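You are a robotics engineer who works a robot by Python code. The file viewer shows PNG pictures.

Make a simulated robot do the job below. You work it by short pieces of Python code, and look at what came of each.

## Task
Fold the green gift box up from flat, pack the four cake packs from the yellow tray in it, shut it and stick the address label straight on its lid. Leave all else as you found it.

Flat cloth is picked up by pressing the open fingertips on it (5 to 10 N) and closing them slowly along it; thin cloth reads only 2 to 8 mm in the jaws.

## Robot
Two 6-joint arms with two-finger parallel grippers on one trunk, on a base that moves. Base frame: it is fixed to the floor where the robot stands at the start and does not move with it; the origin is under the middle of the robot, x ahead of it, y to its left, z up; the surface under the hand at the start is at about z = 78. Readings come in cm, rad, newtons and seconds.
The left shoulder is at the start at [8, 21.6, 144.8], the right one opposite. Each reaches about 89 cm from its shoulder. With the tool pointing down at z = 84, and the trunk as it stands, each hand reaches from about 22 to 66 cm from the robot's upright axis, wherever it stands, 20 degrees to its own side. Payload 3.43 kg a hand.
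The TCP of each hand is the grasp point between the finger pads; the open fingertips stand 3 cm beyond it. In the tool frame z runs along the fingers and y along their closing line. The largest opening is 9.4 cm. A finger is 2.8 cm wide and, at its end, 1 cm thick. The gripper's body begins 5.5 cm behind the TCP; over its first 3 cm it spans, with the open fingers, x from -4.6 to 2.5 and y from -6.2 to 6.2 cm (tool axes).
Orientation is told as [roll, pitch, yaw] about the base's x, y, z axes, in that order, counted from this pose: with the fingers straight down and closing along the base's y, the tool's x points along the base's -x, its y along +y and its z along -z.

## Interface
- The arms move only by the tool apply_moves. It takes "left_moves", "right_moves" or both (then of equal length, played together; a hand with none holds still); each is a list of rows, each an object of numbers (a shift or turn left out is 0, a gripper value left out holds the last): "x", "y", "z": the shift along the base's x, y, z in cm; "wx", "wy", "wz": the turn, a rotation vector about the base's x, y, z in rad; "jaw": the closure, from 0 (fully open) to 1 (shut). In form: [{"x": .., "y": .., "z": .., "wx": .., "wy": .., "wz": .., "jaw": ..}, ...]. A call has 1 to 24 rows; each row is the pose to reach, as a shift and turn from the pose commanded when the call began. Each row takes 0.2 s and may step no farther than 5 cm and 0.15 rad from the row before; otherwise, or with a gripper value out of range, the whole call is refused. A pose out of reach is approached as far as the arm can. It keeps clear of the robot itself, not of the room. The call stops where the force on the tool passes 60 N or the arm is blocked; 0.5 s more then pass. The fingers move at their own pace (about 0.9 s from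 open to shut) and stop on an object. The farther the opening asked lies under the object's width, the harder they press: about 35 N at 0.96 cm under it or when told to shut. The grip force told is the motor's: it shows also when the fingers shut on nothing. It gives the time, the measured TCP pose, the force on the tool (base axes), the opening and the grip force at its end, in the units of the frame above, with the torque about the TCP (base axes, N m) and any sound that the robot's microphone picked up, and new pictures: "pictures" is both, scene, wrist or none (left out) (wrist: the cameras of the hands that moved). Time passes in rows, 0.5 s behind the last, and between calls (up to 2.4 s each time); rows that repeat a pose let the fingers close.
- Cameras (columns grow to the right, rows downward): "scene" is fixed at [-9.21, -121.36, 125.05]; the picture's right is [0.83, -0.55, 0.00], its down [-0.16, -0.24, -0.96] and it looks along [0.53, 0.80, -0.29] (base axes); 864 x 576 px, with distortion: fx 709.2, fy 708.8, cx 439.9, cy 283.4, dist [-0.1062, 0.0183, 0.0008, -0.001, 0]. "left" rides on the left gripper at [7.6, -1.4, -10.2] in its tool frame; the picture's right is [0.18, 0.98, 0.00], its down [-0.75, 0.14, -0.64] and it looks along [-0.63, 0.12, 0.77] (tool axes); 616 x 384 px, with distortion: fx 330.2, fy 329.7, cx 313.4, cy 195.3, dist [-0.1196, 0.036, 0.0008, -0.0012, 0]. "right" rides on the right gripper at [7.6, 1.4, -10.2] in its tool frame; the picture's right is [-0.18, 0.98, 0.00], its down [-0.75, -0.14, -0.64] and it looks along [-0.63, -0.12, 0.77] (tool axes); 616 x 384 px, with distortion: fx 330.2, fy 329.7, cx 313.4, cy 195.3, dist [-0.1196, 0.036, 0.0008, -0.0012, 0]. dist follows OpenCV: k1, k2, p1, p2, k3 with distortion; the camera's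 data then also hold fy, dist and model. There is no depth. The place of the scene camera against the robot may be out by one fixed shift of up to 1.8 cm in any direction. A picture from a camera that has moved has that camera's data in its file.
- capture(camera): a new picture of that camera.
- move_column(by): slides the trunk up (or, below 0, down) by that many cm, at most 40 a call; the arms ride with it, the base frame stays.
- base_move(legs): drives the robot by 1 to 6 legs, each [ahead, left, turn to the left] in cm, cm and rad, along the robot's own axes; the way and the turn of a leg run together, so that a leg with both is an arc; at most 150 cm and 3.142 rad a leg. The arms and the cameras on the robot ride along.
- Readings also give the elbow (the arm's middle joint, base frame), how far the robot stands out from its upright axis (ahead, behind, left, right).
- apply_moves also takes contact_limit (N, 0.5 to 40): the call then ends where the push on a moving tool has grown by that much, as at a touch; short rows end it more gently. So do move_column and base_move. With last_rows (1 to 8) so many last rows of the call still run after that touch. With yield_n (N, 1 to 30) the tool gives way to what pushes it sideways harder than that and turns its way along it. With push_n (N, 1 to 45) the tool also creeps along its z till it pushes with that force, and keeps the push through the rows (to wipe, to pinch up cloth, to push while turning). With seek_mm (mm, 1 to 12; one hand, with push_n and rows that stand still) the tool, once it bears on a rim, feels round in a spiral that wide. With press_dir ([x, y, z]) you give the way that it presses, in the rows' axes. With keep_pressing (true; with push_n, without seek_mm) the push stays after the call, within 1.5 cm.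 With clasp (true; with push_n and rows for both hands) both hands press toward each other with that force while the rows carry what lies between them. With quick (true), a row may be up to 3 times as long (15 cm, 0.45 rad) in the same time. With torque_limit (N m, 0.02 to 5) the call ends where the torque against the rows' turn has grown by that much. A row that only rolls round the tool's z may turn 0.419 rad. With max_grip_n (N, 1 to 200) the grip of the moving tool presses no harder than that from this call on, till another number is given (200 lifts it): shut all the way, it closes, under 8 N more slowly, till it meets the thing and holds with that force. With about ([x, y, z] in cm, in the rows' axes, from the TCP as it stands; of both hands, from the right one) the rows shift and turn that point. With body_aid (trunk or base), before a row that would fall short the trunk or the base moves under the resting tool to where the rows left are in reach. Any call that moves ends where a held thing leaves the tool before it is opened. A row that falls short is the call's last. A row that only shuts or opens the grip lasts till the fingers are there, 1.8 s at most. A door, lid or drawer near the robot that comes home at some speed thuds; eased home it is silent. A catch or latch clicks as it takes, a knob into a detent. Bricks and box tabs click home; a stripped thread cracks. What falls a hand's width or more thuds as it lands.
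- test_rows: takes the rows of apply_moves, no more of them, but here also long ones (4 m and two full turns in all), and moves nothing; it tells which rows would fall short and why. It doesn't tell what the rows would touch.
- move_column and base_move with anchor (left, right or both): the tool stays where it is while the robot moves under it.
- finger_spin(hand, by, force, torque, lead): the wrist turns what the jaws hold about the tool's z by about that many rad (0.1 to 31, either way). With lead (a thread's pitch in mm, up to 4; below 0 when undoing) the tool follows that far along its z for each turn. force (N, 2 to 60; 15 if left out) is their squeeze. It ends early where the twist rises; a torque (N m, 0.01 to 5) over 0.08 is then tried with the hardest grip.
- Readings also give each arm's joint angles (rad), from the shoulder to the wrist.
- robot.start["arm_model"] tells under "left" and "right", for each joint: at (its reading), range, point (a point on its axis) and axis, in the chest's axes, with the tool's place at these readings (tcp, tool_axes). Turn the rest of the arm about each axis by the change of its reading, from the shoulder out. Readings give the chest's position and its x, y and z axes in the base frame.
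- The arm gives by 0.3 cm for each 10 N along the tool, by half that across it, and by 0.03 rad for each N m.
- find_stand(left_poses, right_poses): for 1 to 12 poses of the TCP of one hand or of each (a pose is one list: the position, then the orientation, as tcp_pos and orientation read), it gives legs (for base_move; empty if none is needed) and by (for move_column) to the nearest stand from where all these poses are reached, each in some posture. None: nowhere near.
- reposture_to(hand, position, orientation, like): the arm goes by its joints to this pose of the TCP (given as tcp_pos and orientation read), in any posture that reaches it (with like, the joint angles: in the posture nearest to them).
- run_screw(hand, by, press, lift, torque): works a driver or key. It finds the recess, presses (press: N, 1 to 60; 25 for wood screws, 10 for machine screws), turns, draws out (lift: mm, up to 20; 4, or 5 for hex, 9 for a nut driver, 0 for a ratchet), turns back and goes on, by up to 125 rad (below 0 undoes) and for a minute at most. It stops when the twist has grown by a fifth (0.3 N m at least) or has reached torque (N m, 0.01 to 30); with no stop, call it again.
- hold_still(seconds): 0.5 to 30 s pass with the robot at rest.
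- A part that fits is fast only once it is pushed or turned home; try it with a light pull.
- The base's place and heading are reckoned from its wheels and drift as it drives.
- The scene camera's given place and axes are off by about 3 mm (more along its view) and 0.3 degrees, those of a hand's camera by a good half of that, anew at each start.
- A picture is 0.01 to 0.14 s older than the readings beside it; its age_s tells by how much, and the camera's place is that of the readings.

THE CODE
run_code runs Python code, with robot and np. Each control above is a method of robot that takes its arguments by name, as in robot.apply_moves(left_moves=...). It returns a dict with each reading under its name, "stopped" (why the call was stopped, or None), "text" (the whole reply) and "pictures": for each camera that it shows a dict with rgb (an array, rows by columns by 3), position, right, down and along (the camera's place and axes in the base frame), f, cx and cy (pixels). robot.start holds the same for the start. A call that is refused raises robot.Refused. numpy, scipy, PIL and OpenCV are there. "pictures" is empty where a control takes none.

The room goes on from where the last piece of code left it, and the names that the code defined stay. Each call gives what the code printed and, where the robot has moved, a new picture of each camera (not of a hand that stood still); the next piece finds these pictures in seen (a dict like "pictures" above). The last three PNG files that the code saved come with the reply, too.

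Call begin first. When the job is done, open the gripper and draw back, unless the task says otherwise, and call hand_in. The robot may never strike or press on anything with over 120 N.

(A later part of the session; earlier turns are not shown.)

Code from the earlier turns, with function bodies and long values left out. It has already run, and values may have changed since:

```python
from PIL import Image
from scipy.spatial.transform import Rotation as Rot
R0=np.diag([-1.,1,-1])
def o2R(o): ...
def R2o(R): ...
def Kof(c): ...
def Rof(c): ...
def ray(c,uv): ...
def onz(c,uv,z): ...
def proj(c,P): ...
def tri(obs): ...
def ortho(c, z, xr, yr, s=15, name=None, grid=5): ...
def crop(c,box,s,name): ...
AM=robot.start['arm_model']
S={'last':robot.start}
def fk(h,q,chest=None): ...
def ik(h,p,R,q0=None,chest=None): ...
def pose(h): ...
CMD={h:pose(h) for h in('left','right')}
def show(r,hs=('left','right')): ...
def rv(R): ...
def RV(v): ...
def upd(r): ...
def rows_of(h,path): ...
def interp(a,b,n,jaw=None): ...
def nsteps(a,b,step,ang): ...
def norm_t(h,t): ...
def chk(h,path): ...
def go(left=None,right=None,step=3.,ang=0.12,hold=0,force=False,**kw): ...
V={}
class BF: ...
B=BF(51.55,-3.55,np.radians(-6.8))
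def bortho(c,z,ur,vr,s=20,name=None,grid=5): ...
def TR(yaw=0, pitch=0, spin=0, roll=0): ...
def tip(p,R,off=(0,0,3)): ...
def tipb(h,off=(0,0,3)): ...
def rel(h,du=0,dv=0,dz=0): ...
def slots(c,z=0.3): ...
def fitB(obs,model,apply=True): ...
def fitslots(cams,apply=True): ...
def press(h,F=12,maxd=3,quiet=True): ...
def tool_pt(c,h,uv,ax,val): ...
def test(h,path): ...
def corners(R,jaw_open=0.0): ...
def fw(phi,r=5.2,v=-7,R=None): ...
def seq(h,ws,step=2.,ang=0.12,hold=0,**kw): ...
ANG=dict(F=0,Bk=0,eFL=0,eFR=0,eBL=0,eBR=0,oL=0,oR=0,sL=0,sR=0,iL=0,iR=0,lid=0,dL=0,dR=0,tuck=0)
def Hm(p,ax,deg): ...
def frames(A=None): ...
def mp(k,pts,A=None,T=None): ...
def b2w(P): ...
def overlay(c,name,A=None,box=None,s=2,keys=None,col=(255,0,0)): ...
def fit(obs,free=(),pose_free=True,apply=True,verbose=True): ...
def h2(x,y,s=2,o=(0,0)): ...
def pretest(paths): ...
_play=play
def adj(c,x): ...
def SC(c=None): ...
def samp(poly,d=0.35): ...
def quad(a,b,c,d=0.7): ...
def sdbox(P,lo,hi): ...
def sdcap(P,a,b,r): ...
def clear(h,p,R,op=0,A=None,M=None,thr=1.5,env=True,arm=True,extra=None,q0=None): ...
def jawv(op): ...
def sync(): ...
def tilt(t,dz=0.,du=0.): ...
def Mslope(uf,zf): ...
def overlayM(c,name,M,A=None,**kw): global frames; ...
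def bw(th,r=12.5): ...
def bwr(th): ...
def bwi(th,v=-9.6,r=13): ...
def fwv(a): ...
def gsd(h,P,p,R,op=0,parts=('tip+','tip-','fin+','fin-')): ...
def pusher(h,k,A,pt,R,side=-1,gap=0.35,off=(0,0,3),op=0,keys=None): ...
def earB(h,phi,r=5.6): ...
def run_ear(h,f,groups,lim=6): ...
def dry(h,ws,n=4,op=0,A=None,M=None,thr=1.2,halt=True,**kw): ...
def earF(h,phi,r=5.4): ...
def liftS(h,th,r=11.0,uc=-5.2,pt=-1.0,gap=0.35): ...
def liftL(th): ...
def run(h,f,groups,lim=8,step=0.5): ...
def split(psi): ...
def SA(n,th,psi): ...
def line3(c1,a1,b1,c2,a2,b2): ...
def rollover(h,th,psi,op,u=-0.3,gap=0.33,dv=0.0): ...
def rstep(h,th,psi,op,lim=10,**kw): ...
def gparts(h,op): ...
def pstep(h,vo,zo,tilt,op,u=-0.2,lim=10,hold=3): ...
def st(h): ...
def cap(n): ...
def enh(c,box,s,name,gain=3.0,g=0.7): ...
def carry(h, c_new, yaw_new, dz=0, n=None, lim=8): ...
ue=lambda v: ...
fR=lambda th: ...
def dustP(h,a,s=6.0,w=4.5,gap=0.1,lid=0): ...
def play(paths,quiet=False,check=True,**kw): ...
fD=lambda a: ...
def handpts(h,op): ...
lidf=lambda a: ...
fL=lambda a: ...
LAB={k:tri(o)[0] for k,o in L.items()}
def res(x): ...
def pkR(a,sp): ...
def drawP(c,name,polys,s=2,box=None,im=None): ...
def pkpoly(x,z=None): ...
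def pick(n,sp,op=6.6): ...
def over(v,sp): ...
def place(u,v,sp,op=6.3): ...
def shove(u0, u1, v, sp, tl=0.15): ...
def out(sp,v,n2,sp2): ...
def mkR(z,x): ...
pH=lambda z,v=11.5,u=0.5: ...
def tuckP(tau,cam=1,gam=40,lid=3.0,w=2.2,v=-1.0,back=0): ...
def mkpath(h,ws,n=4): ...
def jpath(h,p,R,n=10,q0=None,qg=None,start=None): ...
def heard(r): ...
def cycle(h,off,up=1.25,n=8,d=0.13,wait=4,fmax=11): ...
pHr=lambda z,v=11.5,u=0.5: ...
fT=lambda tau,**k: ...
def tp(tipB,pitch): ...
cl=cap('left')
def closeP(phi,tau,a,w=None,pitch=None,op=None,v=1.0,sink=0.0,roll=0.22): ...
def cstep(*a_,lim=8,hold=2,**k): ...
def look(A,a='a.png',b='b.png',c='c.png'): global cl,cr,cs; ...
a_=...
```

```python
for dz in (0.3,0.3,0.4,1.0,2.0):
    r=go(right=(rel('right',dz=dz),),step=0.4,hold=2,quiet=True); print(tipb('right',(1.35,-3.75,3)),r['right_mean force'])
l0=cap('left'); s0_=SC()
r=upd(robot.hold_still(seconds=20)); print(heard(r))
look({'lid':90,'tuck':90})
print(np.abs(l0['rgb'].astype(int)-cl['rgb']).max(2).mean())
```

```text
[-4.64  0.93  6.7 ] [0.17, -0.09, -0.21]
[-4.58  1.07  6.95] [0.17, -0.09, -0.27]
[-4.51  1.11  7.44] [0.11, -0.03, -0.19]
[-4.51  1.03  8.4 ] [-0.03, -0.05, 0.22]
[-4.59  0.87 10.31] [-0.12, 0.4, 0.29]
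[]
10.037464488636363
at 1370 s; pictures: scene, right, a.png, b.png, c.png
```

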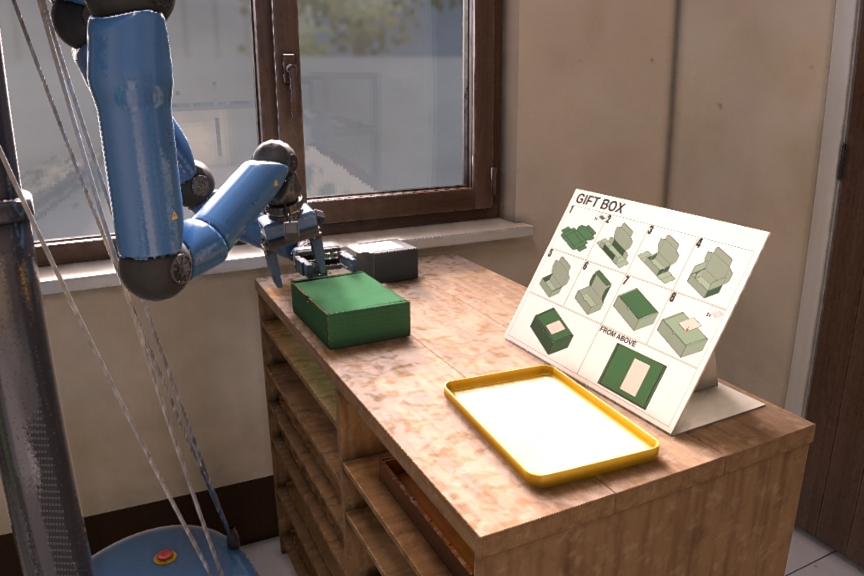

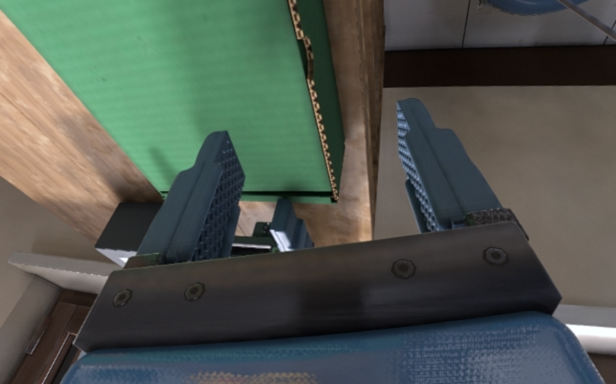

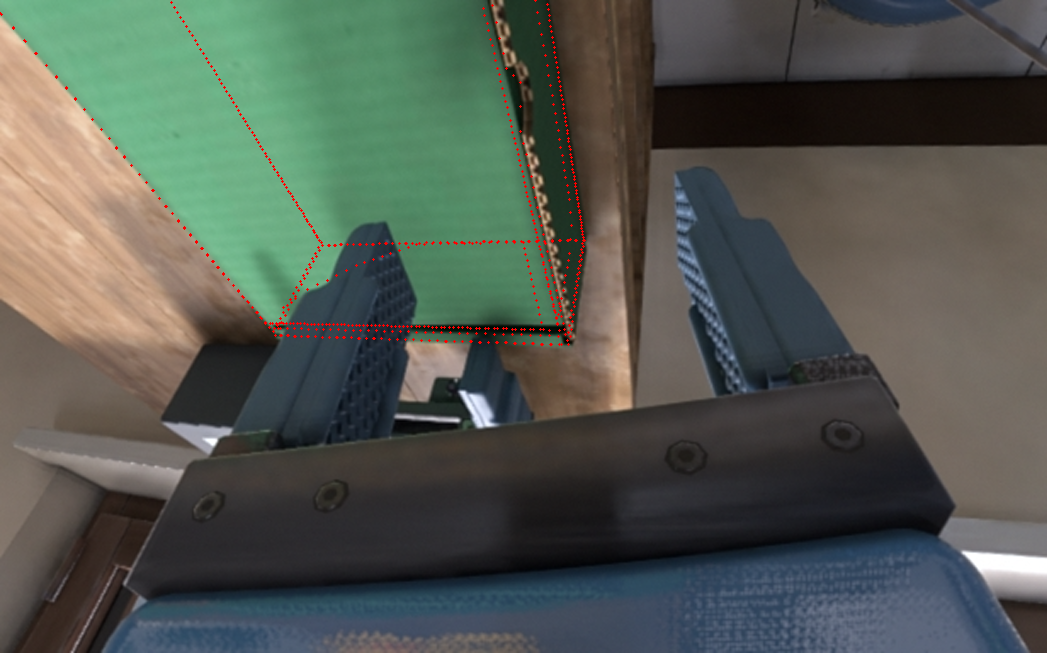

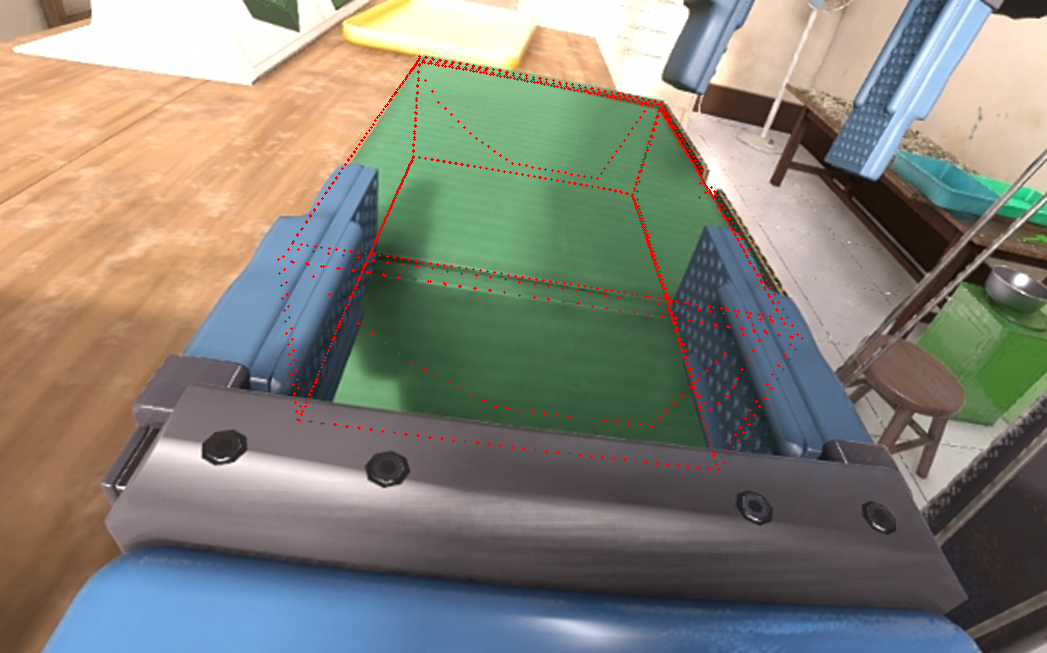

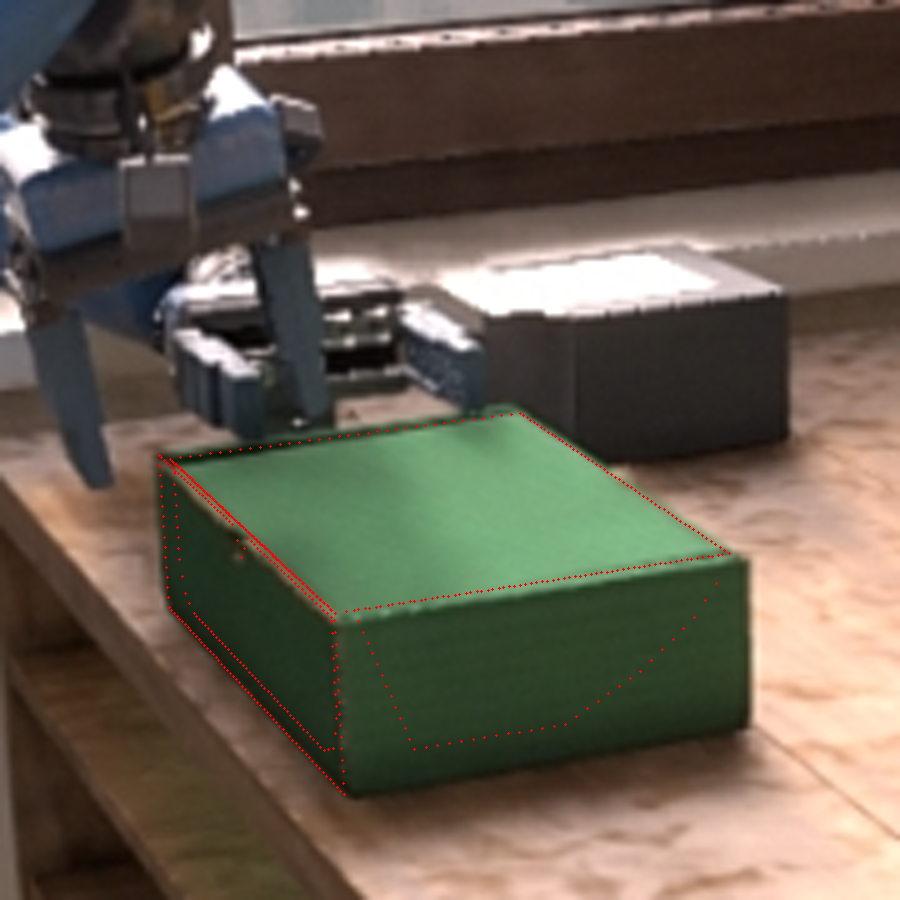

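```python
ANG.update({'lid':91,'tuck':90,'dL':89,'dR':89})
seq('left',[(rel('left',dz=1.5),),(rel('left',dz=3.5,dv=3,du=-3),)],step=0.6,quiet=True,hold=1)
R=TR(pitch=-0.3)
seq('right',[(tip(B.w(-3,-1,14),TR(pitch=-0.3,spin=1.0)),TR(pitch=-0.3,spin=1.0),jawv(9.3)),(tip(B.w(4,-1,15),TR(pitch=-0.2)),TR(pitch=-0.2))],quiet=True,hold=3)
cr=cap('right'); V['shut1']=cr; overlay(cr,'a.png',keys=['F','Bk','sL','sR','lid'])
bortho(cr,6.6,(-11,11),(-15,15),s=32,name='b.png',grid=5)
nm=(LAB['nL']+LAB['nR'])/2; fm=(LAB['fL']+LAB['fR'])/2; ly=np.arctan2(*(fm-nm)[[1,0]]); print(nm,np.degrees(ly))
def labR(yaw,pitch=0,cam=1):
    z=RV([0,0,yaw])@np.array([np.cos(pitch),0,-np.sin(pitch)]); x=cam*RV([0,0,yaw])@np.array([0,1.,0]); return np.c_[x,np.cross(z,x),z]
for cam in (1,-1):
    R=labR(ly,0,cam)
    for d in (2.1,-5):
        p=tip(nm+R[:,2]*d,R); q,e=ik('left',p,R,np.array([0,-0.1,0,1.2,0,0.4,-cam*1.5])); print(cam,d,q.round(2),round(e,2),clear('left',p,R,3,thr=3,q0=q))
```

```text
[62.03 23.23 85.61] -4.91303669753641
1 2.1 [ 0.11 -0.04  0.    1.28 -0.55  0.39 -1.05] 0.0 {'disp': (0.92, 'fin-'), 'table': (1.31, 'body')}
1 -5 [ 0.17 -0.23  0.    1.46 -0.66  0.42 -0.95] 0.0 {'table': (1.31, 'body')}
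-1 2.1 [ 0.11 -0.04  0.    1.28 -0.55  0.39  2.09] 0.0 {'disp': (0.92, 'fin+'), 'table': (1.31, 'body')}
-1 -5 [ 0.17 -0.23  0.    1.46 -0.66  0.42  2.19] 0.0 {'table': (1.31, 'body')}
at 1376 s; pictures: scene, right, left, a.png, b.png
```

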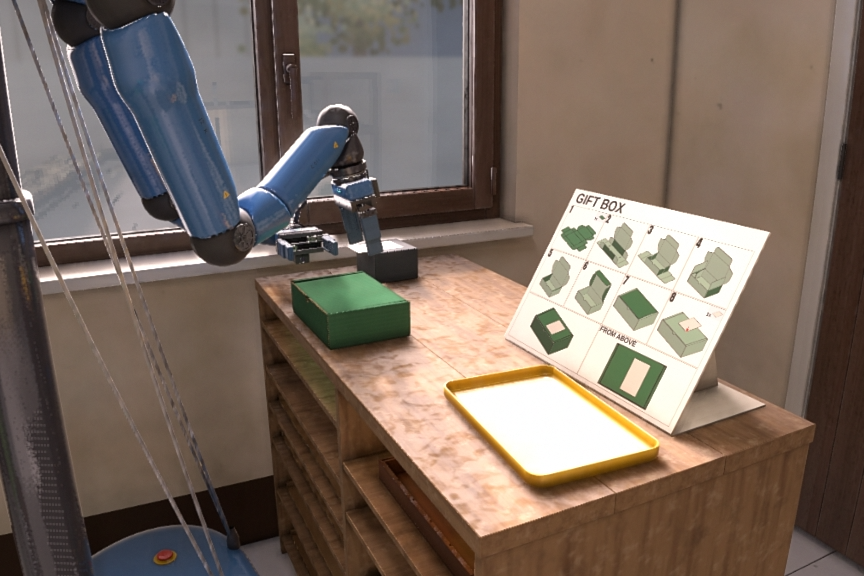

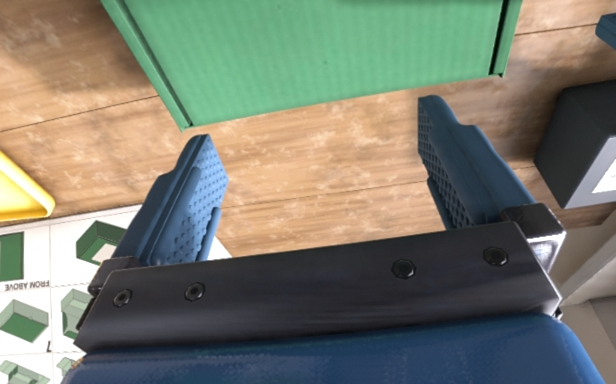

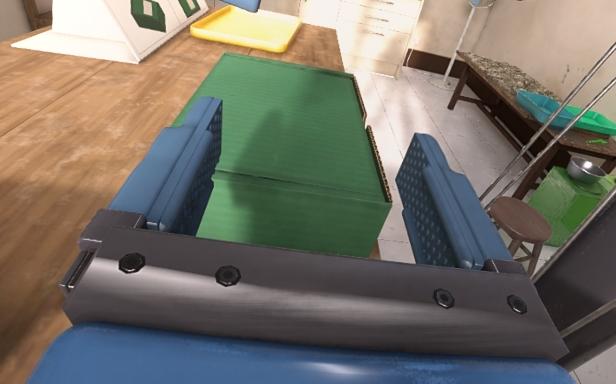

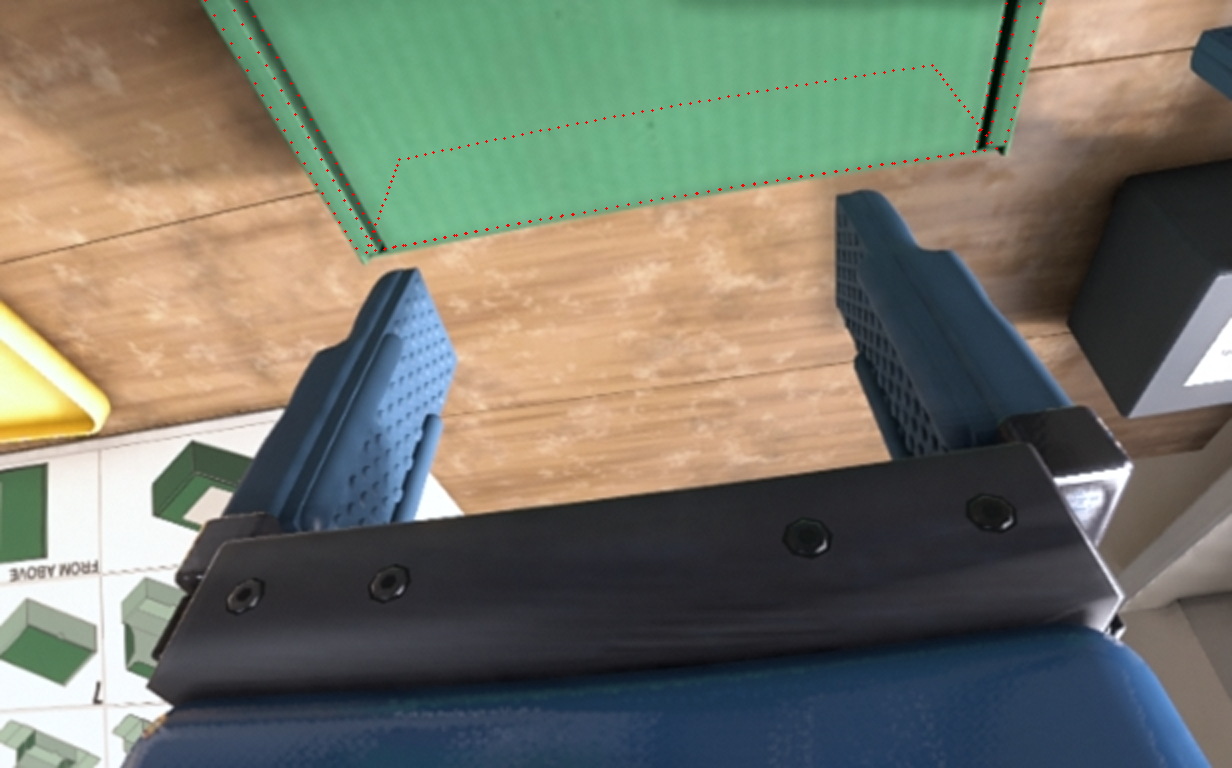

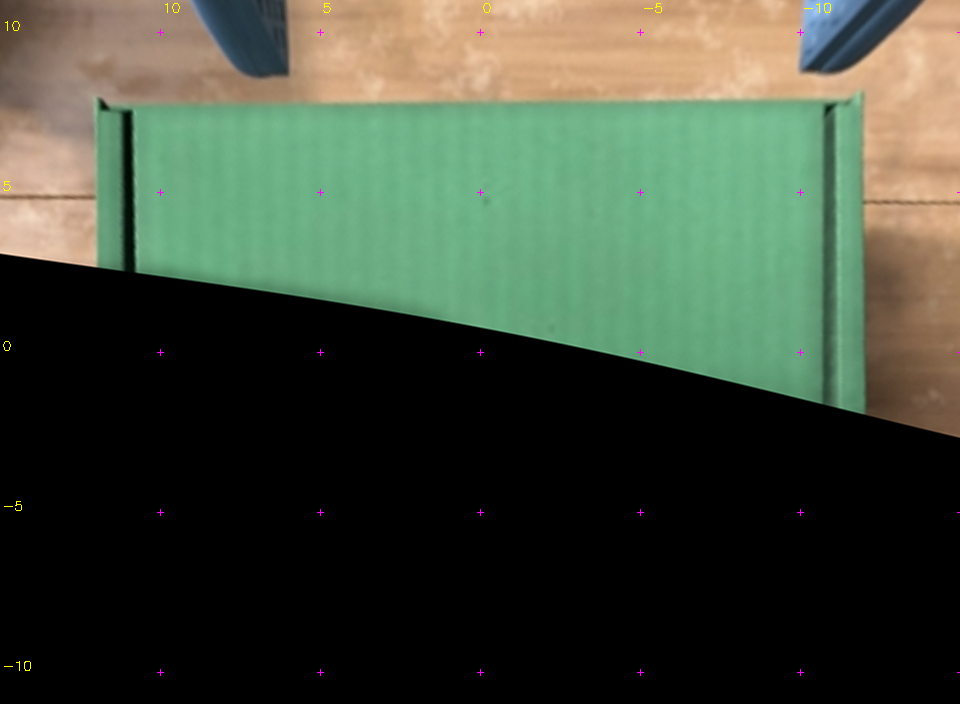

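```python
r=robot.hold_still(seconds=0.6); upd(r); sync()
print(r['text'])
import inspect
```

```text
time_s: 1376.7
left_tcp_pos: [47.73, 13.9, 89.63]
left_orientation: [-3.022, 1.561, -1.574]
left_contact_force: [-0.3, 0.4, -1.2]
left_mean force: [-0.15, -0.19, -0.06]
left_moment: [-0.01, -0.03, 0.0]
left_opening: 8.41
left_grip_force: 0.1
left_joint angles: [0.307, 0.255, 0.0, 1.035, 1.457, -1.983, 1.269]
left_elbow: [22.2, 25.22, 101.66]
right_tcp_pos: [50.71, -4.82, 95.7]
right_orientation: [-0.003, -0.198, -0.121]
right_contact_force: [0.1, 0.0, 0.9]
right_mean force: [0.28, -0.11, 0.19]
right_moment: [0.04, 0.03, -0.01]
right_opening: 9.32
right_grip_force: 0.1
right_joint angles: [-0.442, 0.237, 0.0, 1.918, -0.119, -1.988, 0.503]
right_elbow: [21.09, -16.32, 101.45]
trunk travel left (down, up): [-69.0, 15.0]
robot x, y, heading: [2.07, -0.05, -0.0]
stands out: [53.5, 35.9, 38.7, 31.1]
chest position: [1.99, 0.04, 135.86]
chest axes: [[1.0, -0.0011, -0.0002], [0.0011, 1.0, -0.0001], [0.0002, 0.0001, 1.0]]
at 1377 s; pictures: scene
```

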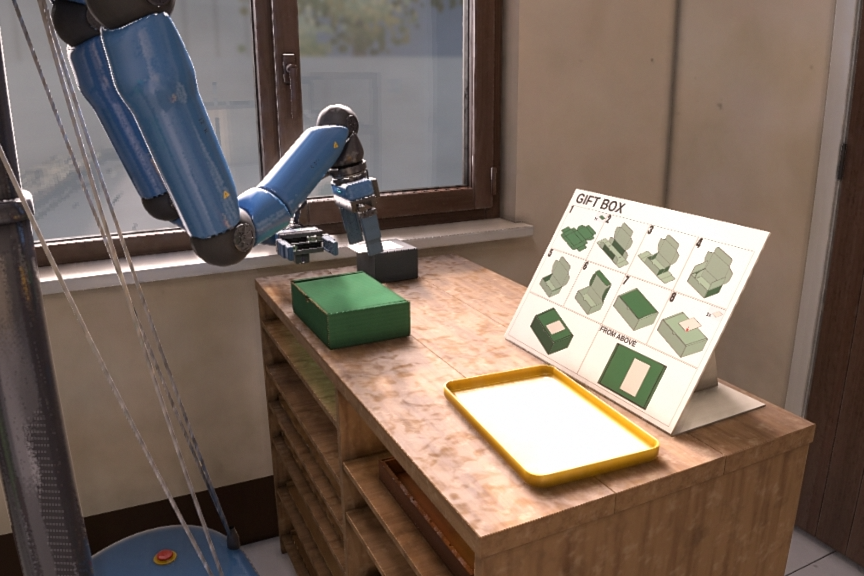

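```python
c=cap('scene')
im=Image.fromarray(c['rgb']).crop((500,270,740,440)).resize((1440,1020),Image.LANCZOS); im.save('card.png')
print(list(V.keys()))
print(LAB,nm,ly)
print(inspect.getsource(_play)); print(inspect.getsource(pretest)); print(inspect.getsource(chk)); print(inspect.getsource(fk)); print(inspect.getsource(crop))
```

```text
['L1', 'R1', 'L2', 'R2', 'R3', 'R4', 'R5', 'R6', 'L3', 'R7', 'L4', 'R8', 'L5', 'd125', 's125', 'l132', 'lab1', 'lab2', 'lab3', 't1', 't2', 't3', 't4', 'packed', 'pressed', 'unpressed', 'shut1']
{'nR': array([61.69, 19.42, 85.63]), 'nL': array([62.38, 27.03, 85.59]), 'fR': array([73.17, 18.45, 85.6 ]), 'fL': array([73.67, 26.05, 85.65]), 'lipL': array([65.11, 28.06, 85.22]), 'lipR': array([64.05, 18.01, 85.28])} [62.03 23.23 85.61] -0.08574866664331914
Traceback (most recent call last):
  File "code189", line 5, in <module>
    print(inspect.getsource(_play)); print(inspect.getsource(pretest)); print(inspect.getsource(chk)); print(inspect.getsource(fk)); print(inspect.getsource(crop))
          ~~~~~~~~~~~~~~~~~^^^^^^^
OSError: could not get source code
at 1377 s; pictures: card.png
```

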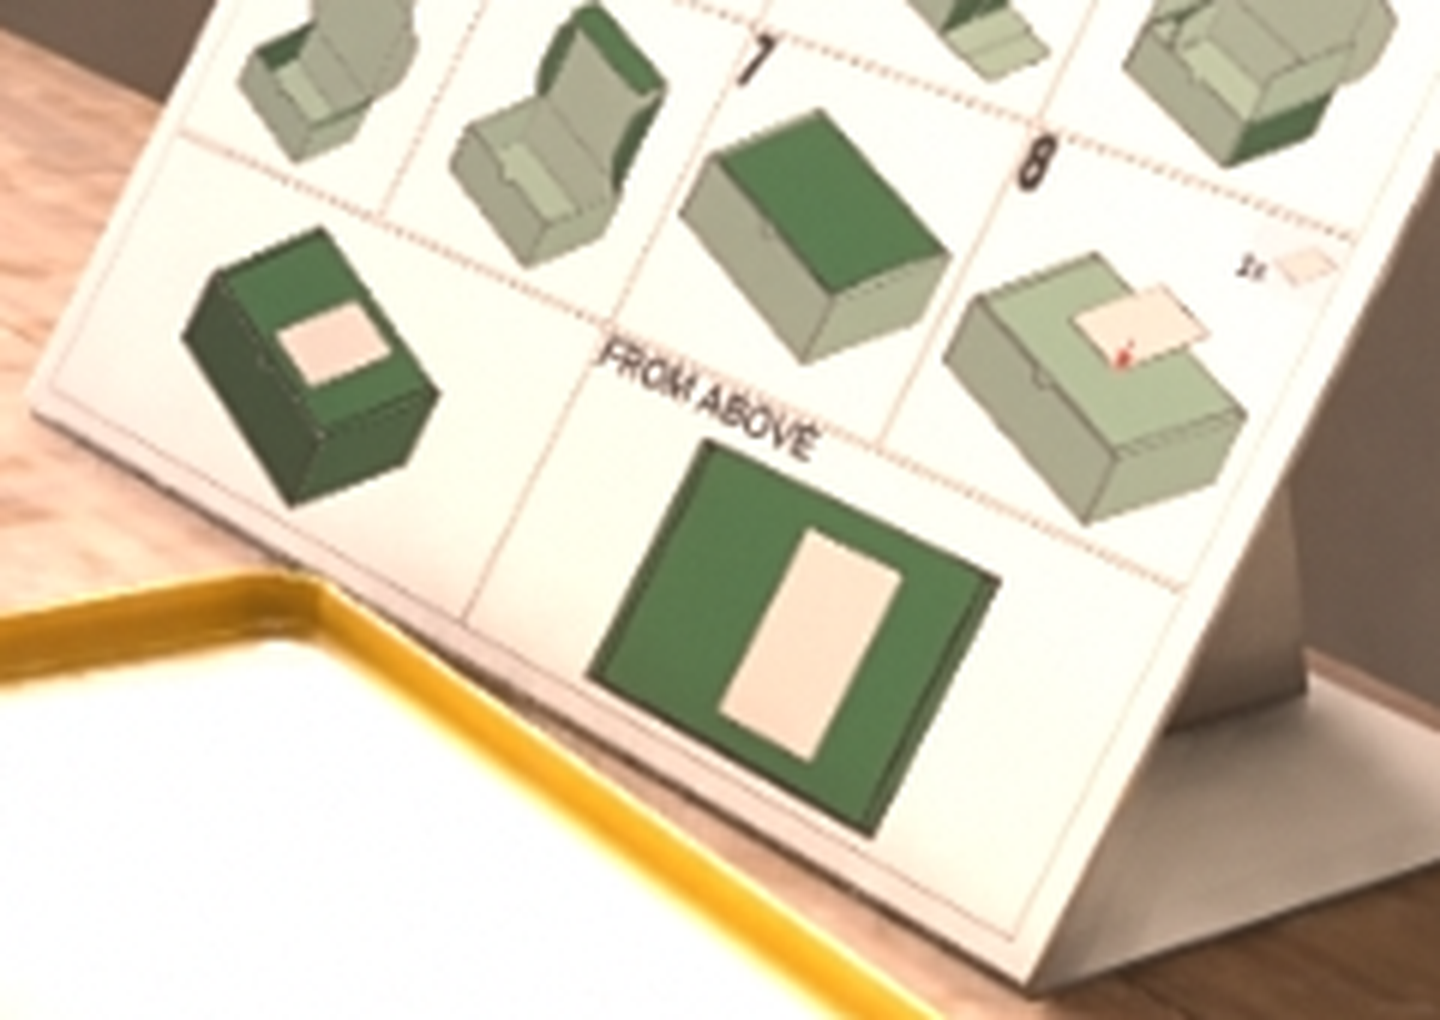

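```python
Rl=labR(ly,0,1)
pl=CMD['left'][0]; pr=CMD['right'][0]
r=go(left=(pl+[0,4,14],CMD['left'][1]),right=(pr+[0,-16,3],CMD['right'][1]),quiet=True)
st('left');st('right')
for z in (0,10,15,18):
  for d in (-5,-10):
    p=tip(nm+Rl[:,2]*d+[0,0,z],Rl)
    print(z,d,np.round(p,1),ik('left',p,Rl,[0.17,-0.23,0,1.46,-0.66,0.42,-0.95]))
print(np.round(AM['left']['range'],2))
print(R0)
```

```text
Traceback (most recent call last):
  File "code190", line 3, in <module>
    r=go(left=(pl+[0,4,14],CMD['left'][1]),right=(pr+[0,-16,3],CMD['right'][1]),quiet=True)
  File "code4", line 56, in go
    if e>0.3 and not force: raise RuntimeError('unreachable %s %.2f %s'%(h,e,qs[-1]))
                            ^^^^^^^^^^^^^^^^^^^^^^^^^^^^^^^^^^^^^^^^^^^^^^^^^^^^^^^^^
RuntimeError: unreachable left 1.47 [ 0.39  0.19  0.    1.57  1.68 -2.01  1.79]
at 1377 s; pictures: none, as the robot has not moved
```

```python
r=go(right=(pr+[0,-16,0],CMD['right'][1]),quiet=True)
r=robot.move_column(by=13); print(r['stopped']); upd(robot.hold_still(seconds=0.7)); sync()
st('left');st('right'); print(S['last']['chest position'])
for z in (0,10,13,15,18):
  for d in (-5,-10):
    p=tip(nm+Rl[:,2]*d+[0,0,z],Rl)
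    print(z,d,np.round(p,1),ik('left',p,Rl,[0.17,-0.23,0,1.46,-0.66,0.42,-0.95]))
print(np.round(AM['left']['range'],2))
```

```text
None
op 8.41 g 0.0 F [-0.    0.04 -0.03] M [-0.01 -0.    0.01] hold [-0.03 -0.03  0.28] out [-6.26 14.31 24.62] 
op 9.32 g 0.0 F [-0.03 -0.03  0.28] M [-0.05 -0.02 -0.01] hold [-0.    0.04 -0.03] out [  5.85 -21.64  27.86] 
[2.03, -0.05, 148.53]
0 -5 [54.1 23.9 85.6] (array([ 0.18,  0.1 ,  0.  ,  0.57, -0.33,  0.93, -1.37]), np.float64(6.904207562664748e-13))
0 -10 [49.1 24.3 85.6] (array([ 0.24, -0.06,  0.  ,  0.77, -0.42,  0.91, -1.3 ]), np.float64(1.7470951695626622e-10))
10 -5 [54.1 23.9 95.6] (array([ 0.18, -0.19,  0.  ,  1.33, -0.57,  0.5 , -1.06]), np.float64(3.0380540797044065e-14))
10 -10 [49.1 24.3 95.6] (array([ 0.24, -0.31,  0.  ,  1.43, -0.66,  0.56, -0.99]), np.float64(3.18587255134425e-14))
13 -5 [54.1 23.9 98.6] (array([ 0.18, -0.23,  0.  ,  1.47, -0.69,  0.42, -0.93]), np.float64(2.4982666328494045e-14))
13 -10 [49.1 24.3 98.6] (array([ 0.24, -0.36,  0.  ,  1.57, -0.77,  0.48, -0.87]), np.float64(2.971153260015958e-14))
15 -5 [ 54.1  23.9 100.6] (array([ 0.18, -0.26,  0.  ,  1.56, -0.79,  0.37, -0.82]), np.float64(3.0176659412755016e-14))
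15 -10 [ 49.1  24.3 100.6] (array([ 0.24, -0.38,  0.  ,  1.65, -0.85,  0.44, -0.77]), np.float64(3.5045527578000484e-14))
18 -5 [ 54.1  23.9 103.6] (array([ 0.18, -0.29,  0.  ,  1.68, -1.  ,  0.31, -0.6 ]), np.float64(3.4206314928083654e-14))
18 -10 [ 49.1  24.3 103.6] (array([ 0.24, -0.41,  0.  ,  1.77, -1.02,  0.39, -0.59]), np.float64(3.284326649199507e-14))
[[-1.87  1.87]
 [-1.15  2.16]
 [ 0.    0.  ]
 [ 0.42  2.57]
 [-2.86  2.86]
 [-2.01  2.01]
 [-3.    3.  ]]
at 1381 s; pictures: scene, right, left
```

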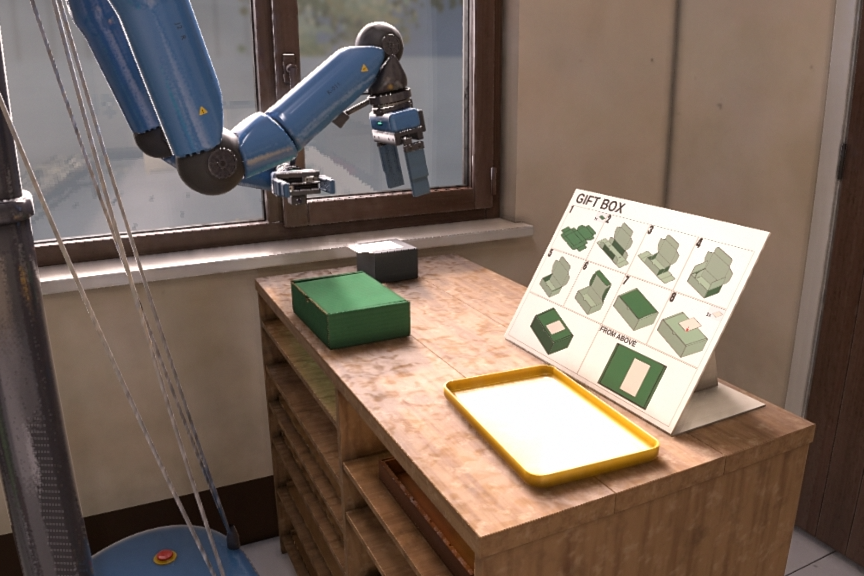

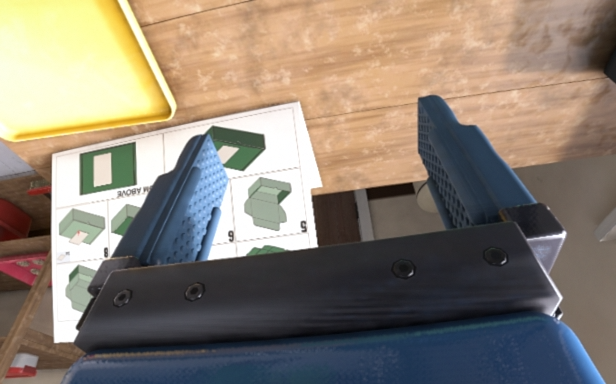

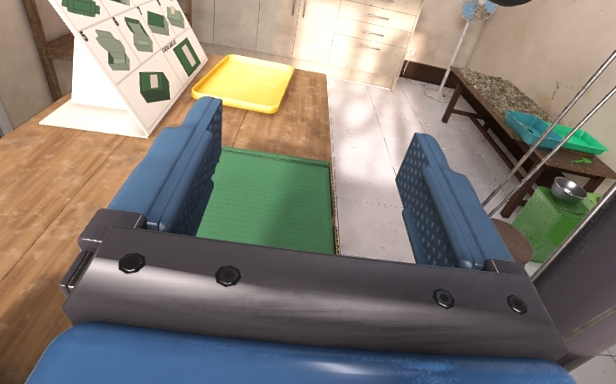

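```python
p=tip(nm+Rl[:,2]*-10+[0,0,18],Rl)
qb,e=ik('left',p,Rl,[0.24,-0.41,0,1.77,-1.02,0.39,-0.59]); qa=np.array(S['last']['left_joint angles'])
for t in np.linspace(0,1,11):
    o=fk('left',qa+(qb-qa)*t); print(round(t,1),np.round(o[0],1),np.round(o[1][:,2],2))
def eul(R):
    return Rot.from_matrix(R@R0.T).as_euler('xyz')
print(eul(Rl),eul(pose('left')[1]),S['last']['left_orientation'],eul(pose('right')[1]),S['last']['right_orientation'])
```

```text
0.0 [ 47.7  13.9 102.5] [-0.12 -0.99  0.01]
0.1 [48.7 13.7 95.9] [ 0.02 -0.96 -0.29]
0.2 [49.3 15.8 89.7] [ 0.15 -0.81 -0.57]
0.3 [49.7 19.8 85.3] [ 0.28 -0.57 -0.77]
0.4 [50.1 24.7 83.1] [ 0.4  -0.29 -0.87]
0.5 [50.6 29.6 83.7] [ 0.53 -0.01 -0.85]
0.6 [51.2 33.1 86.6] [ 0.67  0.2  -0.71]
0.7 [51.7 34.5 91.1] [ 0.8   0.3  -0.51]
0.8 [51.7 33.3 96.1] [ 0.91  0.28 -0.29]
0.9 [ 51.   29.7 100.6] [ 0.98  0.14 -0.11]
1.0 [ 49.1  24.3 103.6] [ 1.   -0.09 -0.  ]
[ 1.57  0.   -1.66] [-3.03  1.56 -1.58] [-3.031, 1.56, -1.584] [-0.   -0.2  -0.12] [-0.001, -0.197, -0.12]
at 1381 s; pictures: none, as the robot has not moved
```

```python
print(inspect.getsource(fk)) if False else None
ch=S['last']['chest position']; print(ch)
import inspect
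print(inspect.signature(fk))
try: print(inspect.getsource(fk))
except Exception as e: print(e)
```

```text
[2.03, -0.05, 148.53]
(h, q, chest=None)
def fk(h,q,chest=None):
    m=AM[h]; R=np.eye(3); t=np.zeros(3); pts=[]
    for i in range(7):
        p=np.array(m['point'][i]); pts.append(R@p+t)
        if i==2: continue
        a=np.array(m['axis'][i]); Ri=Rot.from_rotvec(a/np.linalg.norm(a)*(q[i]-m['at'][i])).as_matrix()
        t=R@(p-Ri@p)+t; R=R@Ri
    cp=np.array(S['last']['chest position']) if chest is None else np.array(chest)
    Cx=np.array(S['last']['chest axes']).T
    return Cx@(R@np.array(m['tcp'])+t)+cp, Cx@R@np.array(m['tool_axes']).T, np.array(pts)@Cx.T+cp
at 1381 s; pictures: none, as the robot has not moved
```

```python
yb=np.arctan2(B.R[1,0],B.R[0,0]); print(yb)
def plc(tilt,g=2.1,h=0.0):
    R=labR(yb,tilt,1); far=B.w([0.12+5.715*1,0,6.62+h])
    return tip(far-R[:,2]*(11.43-g),R),R
for nmq,q0 in (('pos',[0.17,-0.23,0,1.46,-0.66,0.42,-0.95]),('neg',[0.17,-0.23,0,1.46,2.48,-0.42,2.19])):
    print(nmq)
    for chz in (130,136,142,148):
        for d in (-5,2.1):
            q,e=ik('left',tip(nm+Rl[:,2]*d,Rl),Rl,q0,[2.03,-0.05,chz]); print(' pick',chz,d,np.round(q,2),round(e,2))
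    for base in ((2,0),(-5,-8),(-10,-8),(-10,-15),(-14,-20)):
        for chz in (130,140):
            p,R=plc(0.17); q,e=ik('left',p,R,q0,[base[0],base[1],chz]); pts=fk('left',q,[base[0],base[1],chz])[2]
            print(' place',base,chz,np.round(q,2),round(e,2),'elbow',np.round(pts[3]-[base[0],base[1],0]),'wrist',np.round(pts[5]-[base[0],base[1],0]))
```

```text
-0.12387643922728238
pos
 pick 130 -5 [ 0.18 -0.29  0.    1.7  -1.04  0.3  -0.55] 0.0
 pick 130 2.1 [ 0.12 -0.1   0.    1.54 -0.98  0.24 -0.6 ] 0.0
 pick 136 -5 [ 0.18 -0.23  0.    1.45 -0.67  0.43 -0.95] 0.0
 pick 136 2.1 [ 0.12 -0.04  0.    1.27 -0.55  0.39 -1.05] 0.0
 pick 142 -5 [ 0.18 -0.13  0.    1.14 -0.47  0.61 -1.18] 0.0
 pick 142 2.1 [ 0.12  0.08  0.    0.91 -0.36  0.61 -1.28] 0.0
 pick 148 -5 [ 0.18  0.07  0.    0.64 -0.34  0.89 -1.35] 0.0
 pick 148 2.1 [ 0.11  0.27  0.    0.42 -0.26  0.86 -1.41] 1.18
Traceback (most recent call last):
  File "code194", line 12, in <module>
    p,R=plc(0.17); q,e=ik('left',p,R,q0,[base[0],base[1],chz]); pts=fk('left',q,[base[0],base[1],chz])[2]
        ~~~^^^^^^
  File "code194", line 3, in plc
    R=labR(yb,tilt,1); far=B.w([0.12+5.715*1,0,6.62+h])
                           ~~~^^^^^^^^^^^^^^^^^^^^^^^^^
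TypeError: BF.w() missing 2 required positional arguments: 'v' and 'z'
at 1381 s; pictures: none, as the robot has not moved
```

```python
def plc(tilt,g=2.1,h=0.0):
    R=labR(yb,tilt,1); far=B.w(0.12+5.715,0,6.62+h)
    return tip(far-R[:,2]*(11.43-g),R),R
for nmq,q0 in (('pos',[0.17,-0.23,0,1.46,-0.66,0.42,-0.95]),('neg',[0.17,-0.23,0,1.46,2.48,-0.42,2.19])):
    print(nmq)
    for chz in (130,136,142):
        for d in (-5,2.1):
            q,e=ik('left',tip(nm+Rl[:,2]*d,Rl),Rl,q0,[2.03,-0.05,chz]); print(' pick',chz,d,np.round(q,2),round(e,2))
    for base in ((2,0),(-5,-8),(-10,-8),(-10,-15),(-14,-20)):
        for chz in (130,140):
            p,R=plc(0.17); q,e=ik('left',p,R,q0,[base[0],base[1],chz]); pts=fk('left',q,[base[0],base[1],chz])[2]
            print(' place',base,chz,np.round(q,2),round(e,2),'elbow',np.round(pts[3]-[base[0],base[1],0]),'wrist',np.round(pts[5]-[base[0],base[1],0]))
```

```text
pos
 pick 130 -5 [ 0.18 -0.29  0.    1.7  -1.04  0.3  -0.55] 0.0
 pick 130 2.1 [ 0.12 -0.1   0.    1.54 -0.98  0.24 -0.6 ] 0.0
 pick 136 -5 [ 0.18 -0.23  0.    1.45 -0.67  0.43 -0.95] 0.0
 pick 136 2.1 [ 0.12 -0.04  0.    1.27 -0.55  0.39 -1.05] 0.0
 pick 142 -5 [ 0.18 -0.13  0.    1.14 -0.47  0.61 -1.18] 0.0
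 pick 142 2.1 [ 0.12  0.08  0.    0.91 -0.36  0.61 -1.28] 0.0
 place (2, 0) 130 [-1.09 -0.3   0.    1.86 -1.37 -0.97 -0.1 ] 0.0 elbow [ 5. 28. 94.] wrist [19. -0. 90.]
 place (2, 0) 140 [-1.09 -0.23  0.    1.47  1.55  0.95 -2.87] 0.0 elbow [  6.  26. 104.] wrist [19. -0. 90.]
 place (-5, -8) 130 [-0.64 -0.35  0.    1.9  -1.27 -0.54 -0.25] 0.0 elbow [ 1. 27. 95.] wrist [26.  8. 90.]
 place (-5, -8) 140 [-0.64 -0.27  0.    1.51  1.33  0.53 -2.77] 0.0 elbow [  3.  25. 104.] wrist [26.  8. 90.]
 place (-10, -8) 130 [-0.53 -0.23  0.    1.81 -1.16 -0.44 -0.38] 0.0 elbow [ 4. 24. 94.] wrist [31.  8. 90.]
 place (-10, -8) 140 [-0.53 -0.16  0.    1.41 -1.87 -0.42  0.4 ] 0.0 elbow [  6.  23. 104.] wrist [31.  8. 90.]
 place (-10, -15) 130 [-0.28 -0.31  0.    1.87 -0.77 -0.22 -0.79] 0.0 elbow [ 1. 24. 94.] wrist [31. 15. 90.]
 place (-10, -15) 140 [-0.28 -0.23  0.    1.48  0.79  0.21 -2.33] 0.0 elbow [  3.  23. 104.] wrist [31. 15. 90.]
 place (-14, -20) 130 [-0.06 -0.22  0.    1.8   0.34 -0.18 -1.92] 0.0 elbow [ 4. 22. 94.] wrist [35. 20. 90.]
 place (-14, -20) 140 [-0.06 -0.15  0.    1.4  -0.41  0.16 -1.18] 0.0 elbow [  6.  22. 104.] wrist [35. 20. 90.]
neg
 pick 130 -5 [ 0.18 -0.29  0.    1.7   2.1  -0.3   2.59] 0.0
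 pick 130 2.1 [ 0.12 -0.1   0.    1.54  2.16 -0.24  2.54] 0.0
 pick 136 -5 [ 0.18 -0.23  0.    1.45  2.48 -0.43  2.19] 0.0
 pick 136 2.1 [ 0.12 -0.04  0.    1.27  2.59 -0.39  2.09] 0.0
 pick 142 -5 [ 0.18 -0.13  0.    1.14  2.68 -0.61  1.96] 0.0
 pick 142 2.1 [ 0.12  0.08  0.    0.91  2.79 -0.61  1.87] 0.0
 place (2, 0) 130 [-1.09 -0.3   0.    1.88  1.8   0.97  3.  ] 0.37 elbow [ 5. 28. 94.] wrist [19. -0. 91.]
 place (2, 0) 140 [-1.03 -0.26  0.    1.66  1.86  0.87  3.  ] 4.06 elbow [  5.  27. 104.] wrist [21.  0. 95.]
 place (-5, -8) 130 [-0.64 -0.35  0.    1.9   1.87  0.54  2.89] 0.0 elbow [ 1. 27. 95.] wrist [26.  8. 90.]
 place (-5, -8) 140 [-0.34 -0.32  0.    1.6   2.86 -0.06  1.89] 5.19 elbow [  1.  24. 104.] wrist [28. 14. 92.]
 place (-10, -8) 130 [-0.53 -0.23  0.    1.81  1.99  0.44  2.76] 0.0 elbow [ 4. 24. 94.] wrist [31.  8. 90.]
 place (-10, -8) 140 [-0.5  -0.18  0.    1.53  1.78  0.36  3.  ] 2.37 elbow [  6.  23. 104.] wrist [32.  8. 93.]
 place (-10, -15) 130 [-0.28 -0.31  0.    1.87  2.37  0.22  2.35] 0.0 elbow [ 1. 24. 94.] wrist [31. 15. 90.]
 place (-10, -15) 140 [-0.18 -0.24  0.    1.51  2.86 -0.12  1.86] 1.9 elbow [  3.  22. 104.] wrist [32. 17. 91.]
 place (-14, -20) 130 [-0.11 -0.22  0.    1.79  2.86  0.15  1.85] 1.15 elbow [ 4. 22. 94.] wrist [35. 18. 90.]
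 place (-14, -20) 140 [-0.06 -0.15  0.    1.4   2.73 -0.16  1.96] 0.0 elbow [  6.  22. 104.] wrist [35. 20. 90.]
at 1381 s; pictures: none, as the robot has not moved
```

```python
qa=np.array(S['last']['left_joint angles']); q1=np.array([0.24,-0.41,0,1.77,1.5,-0.39,1.4])
ws=[fk('left',qa+(q1-qa)*t)[:2] for t in np.linspace(0,1,13)[1:]]
for w in ws: print(np.round(w[0],1),np.round(w[1][:,2],2))
print('stage2')
for t in np.linspace(0,1,11):
    o=fk('left',q1+(qb-q1)*t); print(round(t,1),np.round(o[0],1),np.round(o[1][:,2],2),np.round(o[1][:,0],2))
```

```text
[ 48.6  12.9 101.3] [ 0.   -1.   -0.03]
[ 49.3  12.4 100.2] [ 0.12 -0.99 -0.06]
[50.1 12.1 99.3] [ 0.24 -0.97 -0.09]
[50.7 12.2 98.5] [ 0.36 -0.92 -0.12]
[51.2 12.7 97.9] [ 0.47 -0.87 -0.15]
[51.5 13.4 97.5] [ 0.58 -0.8  -0.17]
[51.6 14.5 97.3] [ 0.67 -0.71 -0.19]
[51.5 15.7 97.2] [ 0.76 -0.62 -0.2 ]
[51.2 17.3 97.4] [ 0.83 -0.51 -0.21]
[50.5 19.  97.8] [ 0.89 -0.4  -0.22]
[49.6 20.9 98.3] [ 0.93 -0.28 -0.22]
[48.4 22.9 99.1] [ 0.96 -0.16 -0.22]
stage2
0.0 [48.4 22.9 99.1] [ 0.96 -0.16 -0.22] [ 0.19 -0.19  0.96]
0.1 [48.2 24.7 97.5] [ 0.95 -0.07 -0.29] [ 0.2  -0.59  0.78]
0.2 [48.  26.7 96.9] [ 0.94  0.03 -0.33] [ 0.18 -0.88  0.44]
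0.3 [48.  28.5 97. ] [ 0.94  0.12 -0.32] [ 0.13 -0.99  0.01]
0.4 [48.  30.  97.9] [ 0.94  0.19 -0.28] [ 0.06 -0.9  -0.43]
0.5 [48.1 30.8 99.3] [ 0.95  0.23 -0.21] [-0.02 -0.63 -0.78]
0.6 [ 48.4  30.9 100.9] [ 0.96  0.24 -0.13] [-0.08 -0.22 -0.97]
0.7 [ 48.7  30.2 102.3] [ 0.98  0.2  -0.06] [-0.11  0.23 -0.97]
0.8 [ 49.   28.7 103.4] [ 0.99  0.13 -0.01] [-0.09  0.63 -0.77]
0.9 [ 49.2  26.7 103.9] [1.   0.03 0.02] [-0.02  0.91 -0.42]
1.0 [ 49.1  24.3 103.6] [ 1.   -0.09 -0.  ] [0.09 1.   0.  ]
at 1381 s; pictures: none, as the robot has not moved
```

```python
q1=np.array([0.24,-0.41,0,1.87,1.5,-0.39,1.4])
ws=[fk('left',qa+(q1-qa)*t)[:2] for t in np.linspace(0,1,13)[1:]]
r=seq('left',ws,step=3,quiet=True); print(r['stopped'],r['left_joint angles'],r['left_tcp_pos'])
p=tip(nm+Rl[:,2]*-10+[0,0,18],Rl)
r=robot.reposture_to(hand='left',position=[float(x) for x in p],orientation=[float(x) for x in eul(Rl)],like=[float(x) for x in qb])
print(r['text'])
upd(robot.hold_still(seconds=0.7)); sync()
```

```text
None [0.232, -0.407, 0.0, 1.862, 1.517, -0.384, 1.382] [49.64, 23.03, 103.85]
time_s: 1390.6
left_tcp_pos: [49.05, 24.38, 103.54]
left_orientation: [1.573, 0.004, -1.657]
left_contact_force: [-0.4, -0.7, 0.5]
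left_moment: [0.01, 0.0, 0.02]
left_opening: 8.41
left_grip_force: 0.0
left_joint angles: [0.237, -0.41, 0.0, 1.768, -1.004, 0.384, -0.606]
left_elbow: [-0.41, 19.09, 113.8]
right_tcp_pos: [50.66, -20.78, 108.93]
right_orientation: [-0.001, -0.197, -0.12]
right_contact_force: [0.0, 0.3, -0.1]
right_moment: [0.0, -0.02, -0.01]
right_opening: 9.32
right_grip_force: 0.0
right_joint angles: [-0.033, 0.147, 0.0, 2.054, -0.033, -2.005, 0.134]
right_elbow: [18.66, -20.98, 113.3]
trunk travel left (down, up): [-82.0, 2.0]
robot x, y, heading: [2.07, -0.05, -0.0]
stands out: [52.3, 35.9, 35.7, 31.1]
chest position: [1.86, 0.02, 148.57]
chest axes: [[1.0, -0.0011, -0.0001], [0.0011, 1.0, 0.0], [0.0001, 0.0, 1.0]]
at 1391 s; pictures: scene, left
```

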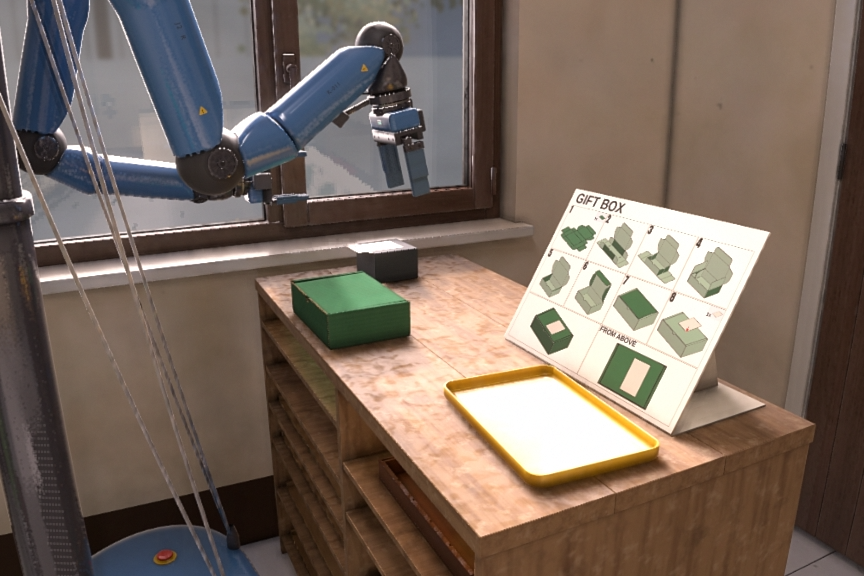

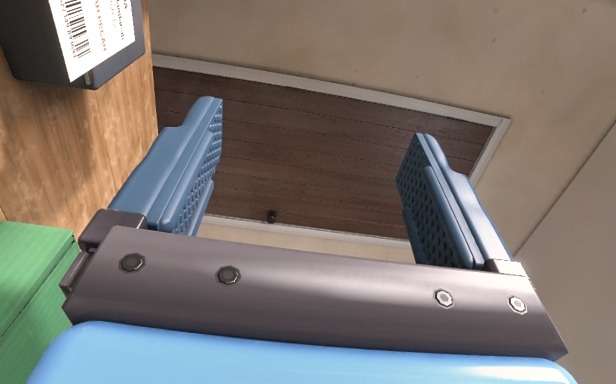

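```python
r=robot.move_column(by=-9); print(r['stopped']); upd(robot.hold_still(seconds=0.7)); sync()
r=go(left=(tip(nm+Rl[:,2]*-5+[0,0,4],Rl),Rl,jawv(3.5)),step=2,hold=2,quiet=True); st('left'); print(r['stopped'],r['left_joint angles'],r['chest position'])
c=cap('left'); V['lb1']=c
def labpoly(): return [LAB[k] for k in('nR','nL','fL','fR','nR')]
```

```text
None
op 3.55 g 0.1 F [ 0.08 -0.44 -0.17] M [ 0.07 -0.01  0.02] hold [-0.01 -0.16 -0.07] out [ 6.03 27.87 13.31] 
None [0.166, -0.23, 0.0, 1.454, -0.642, 0.424, -0.969] [1.88, -0.04, 139.93]
at 1395 s; pictures: scene, right, left
```

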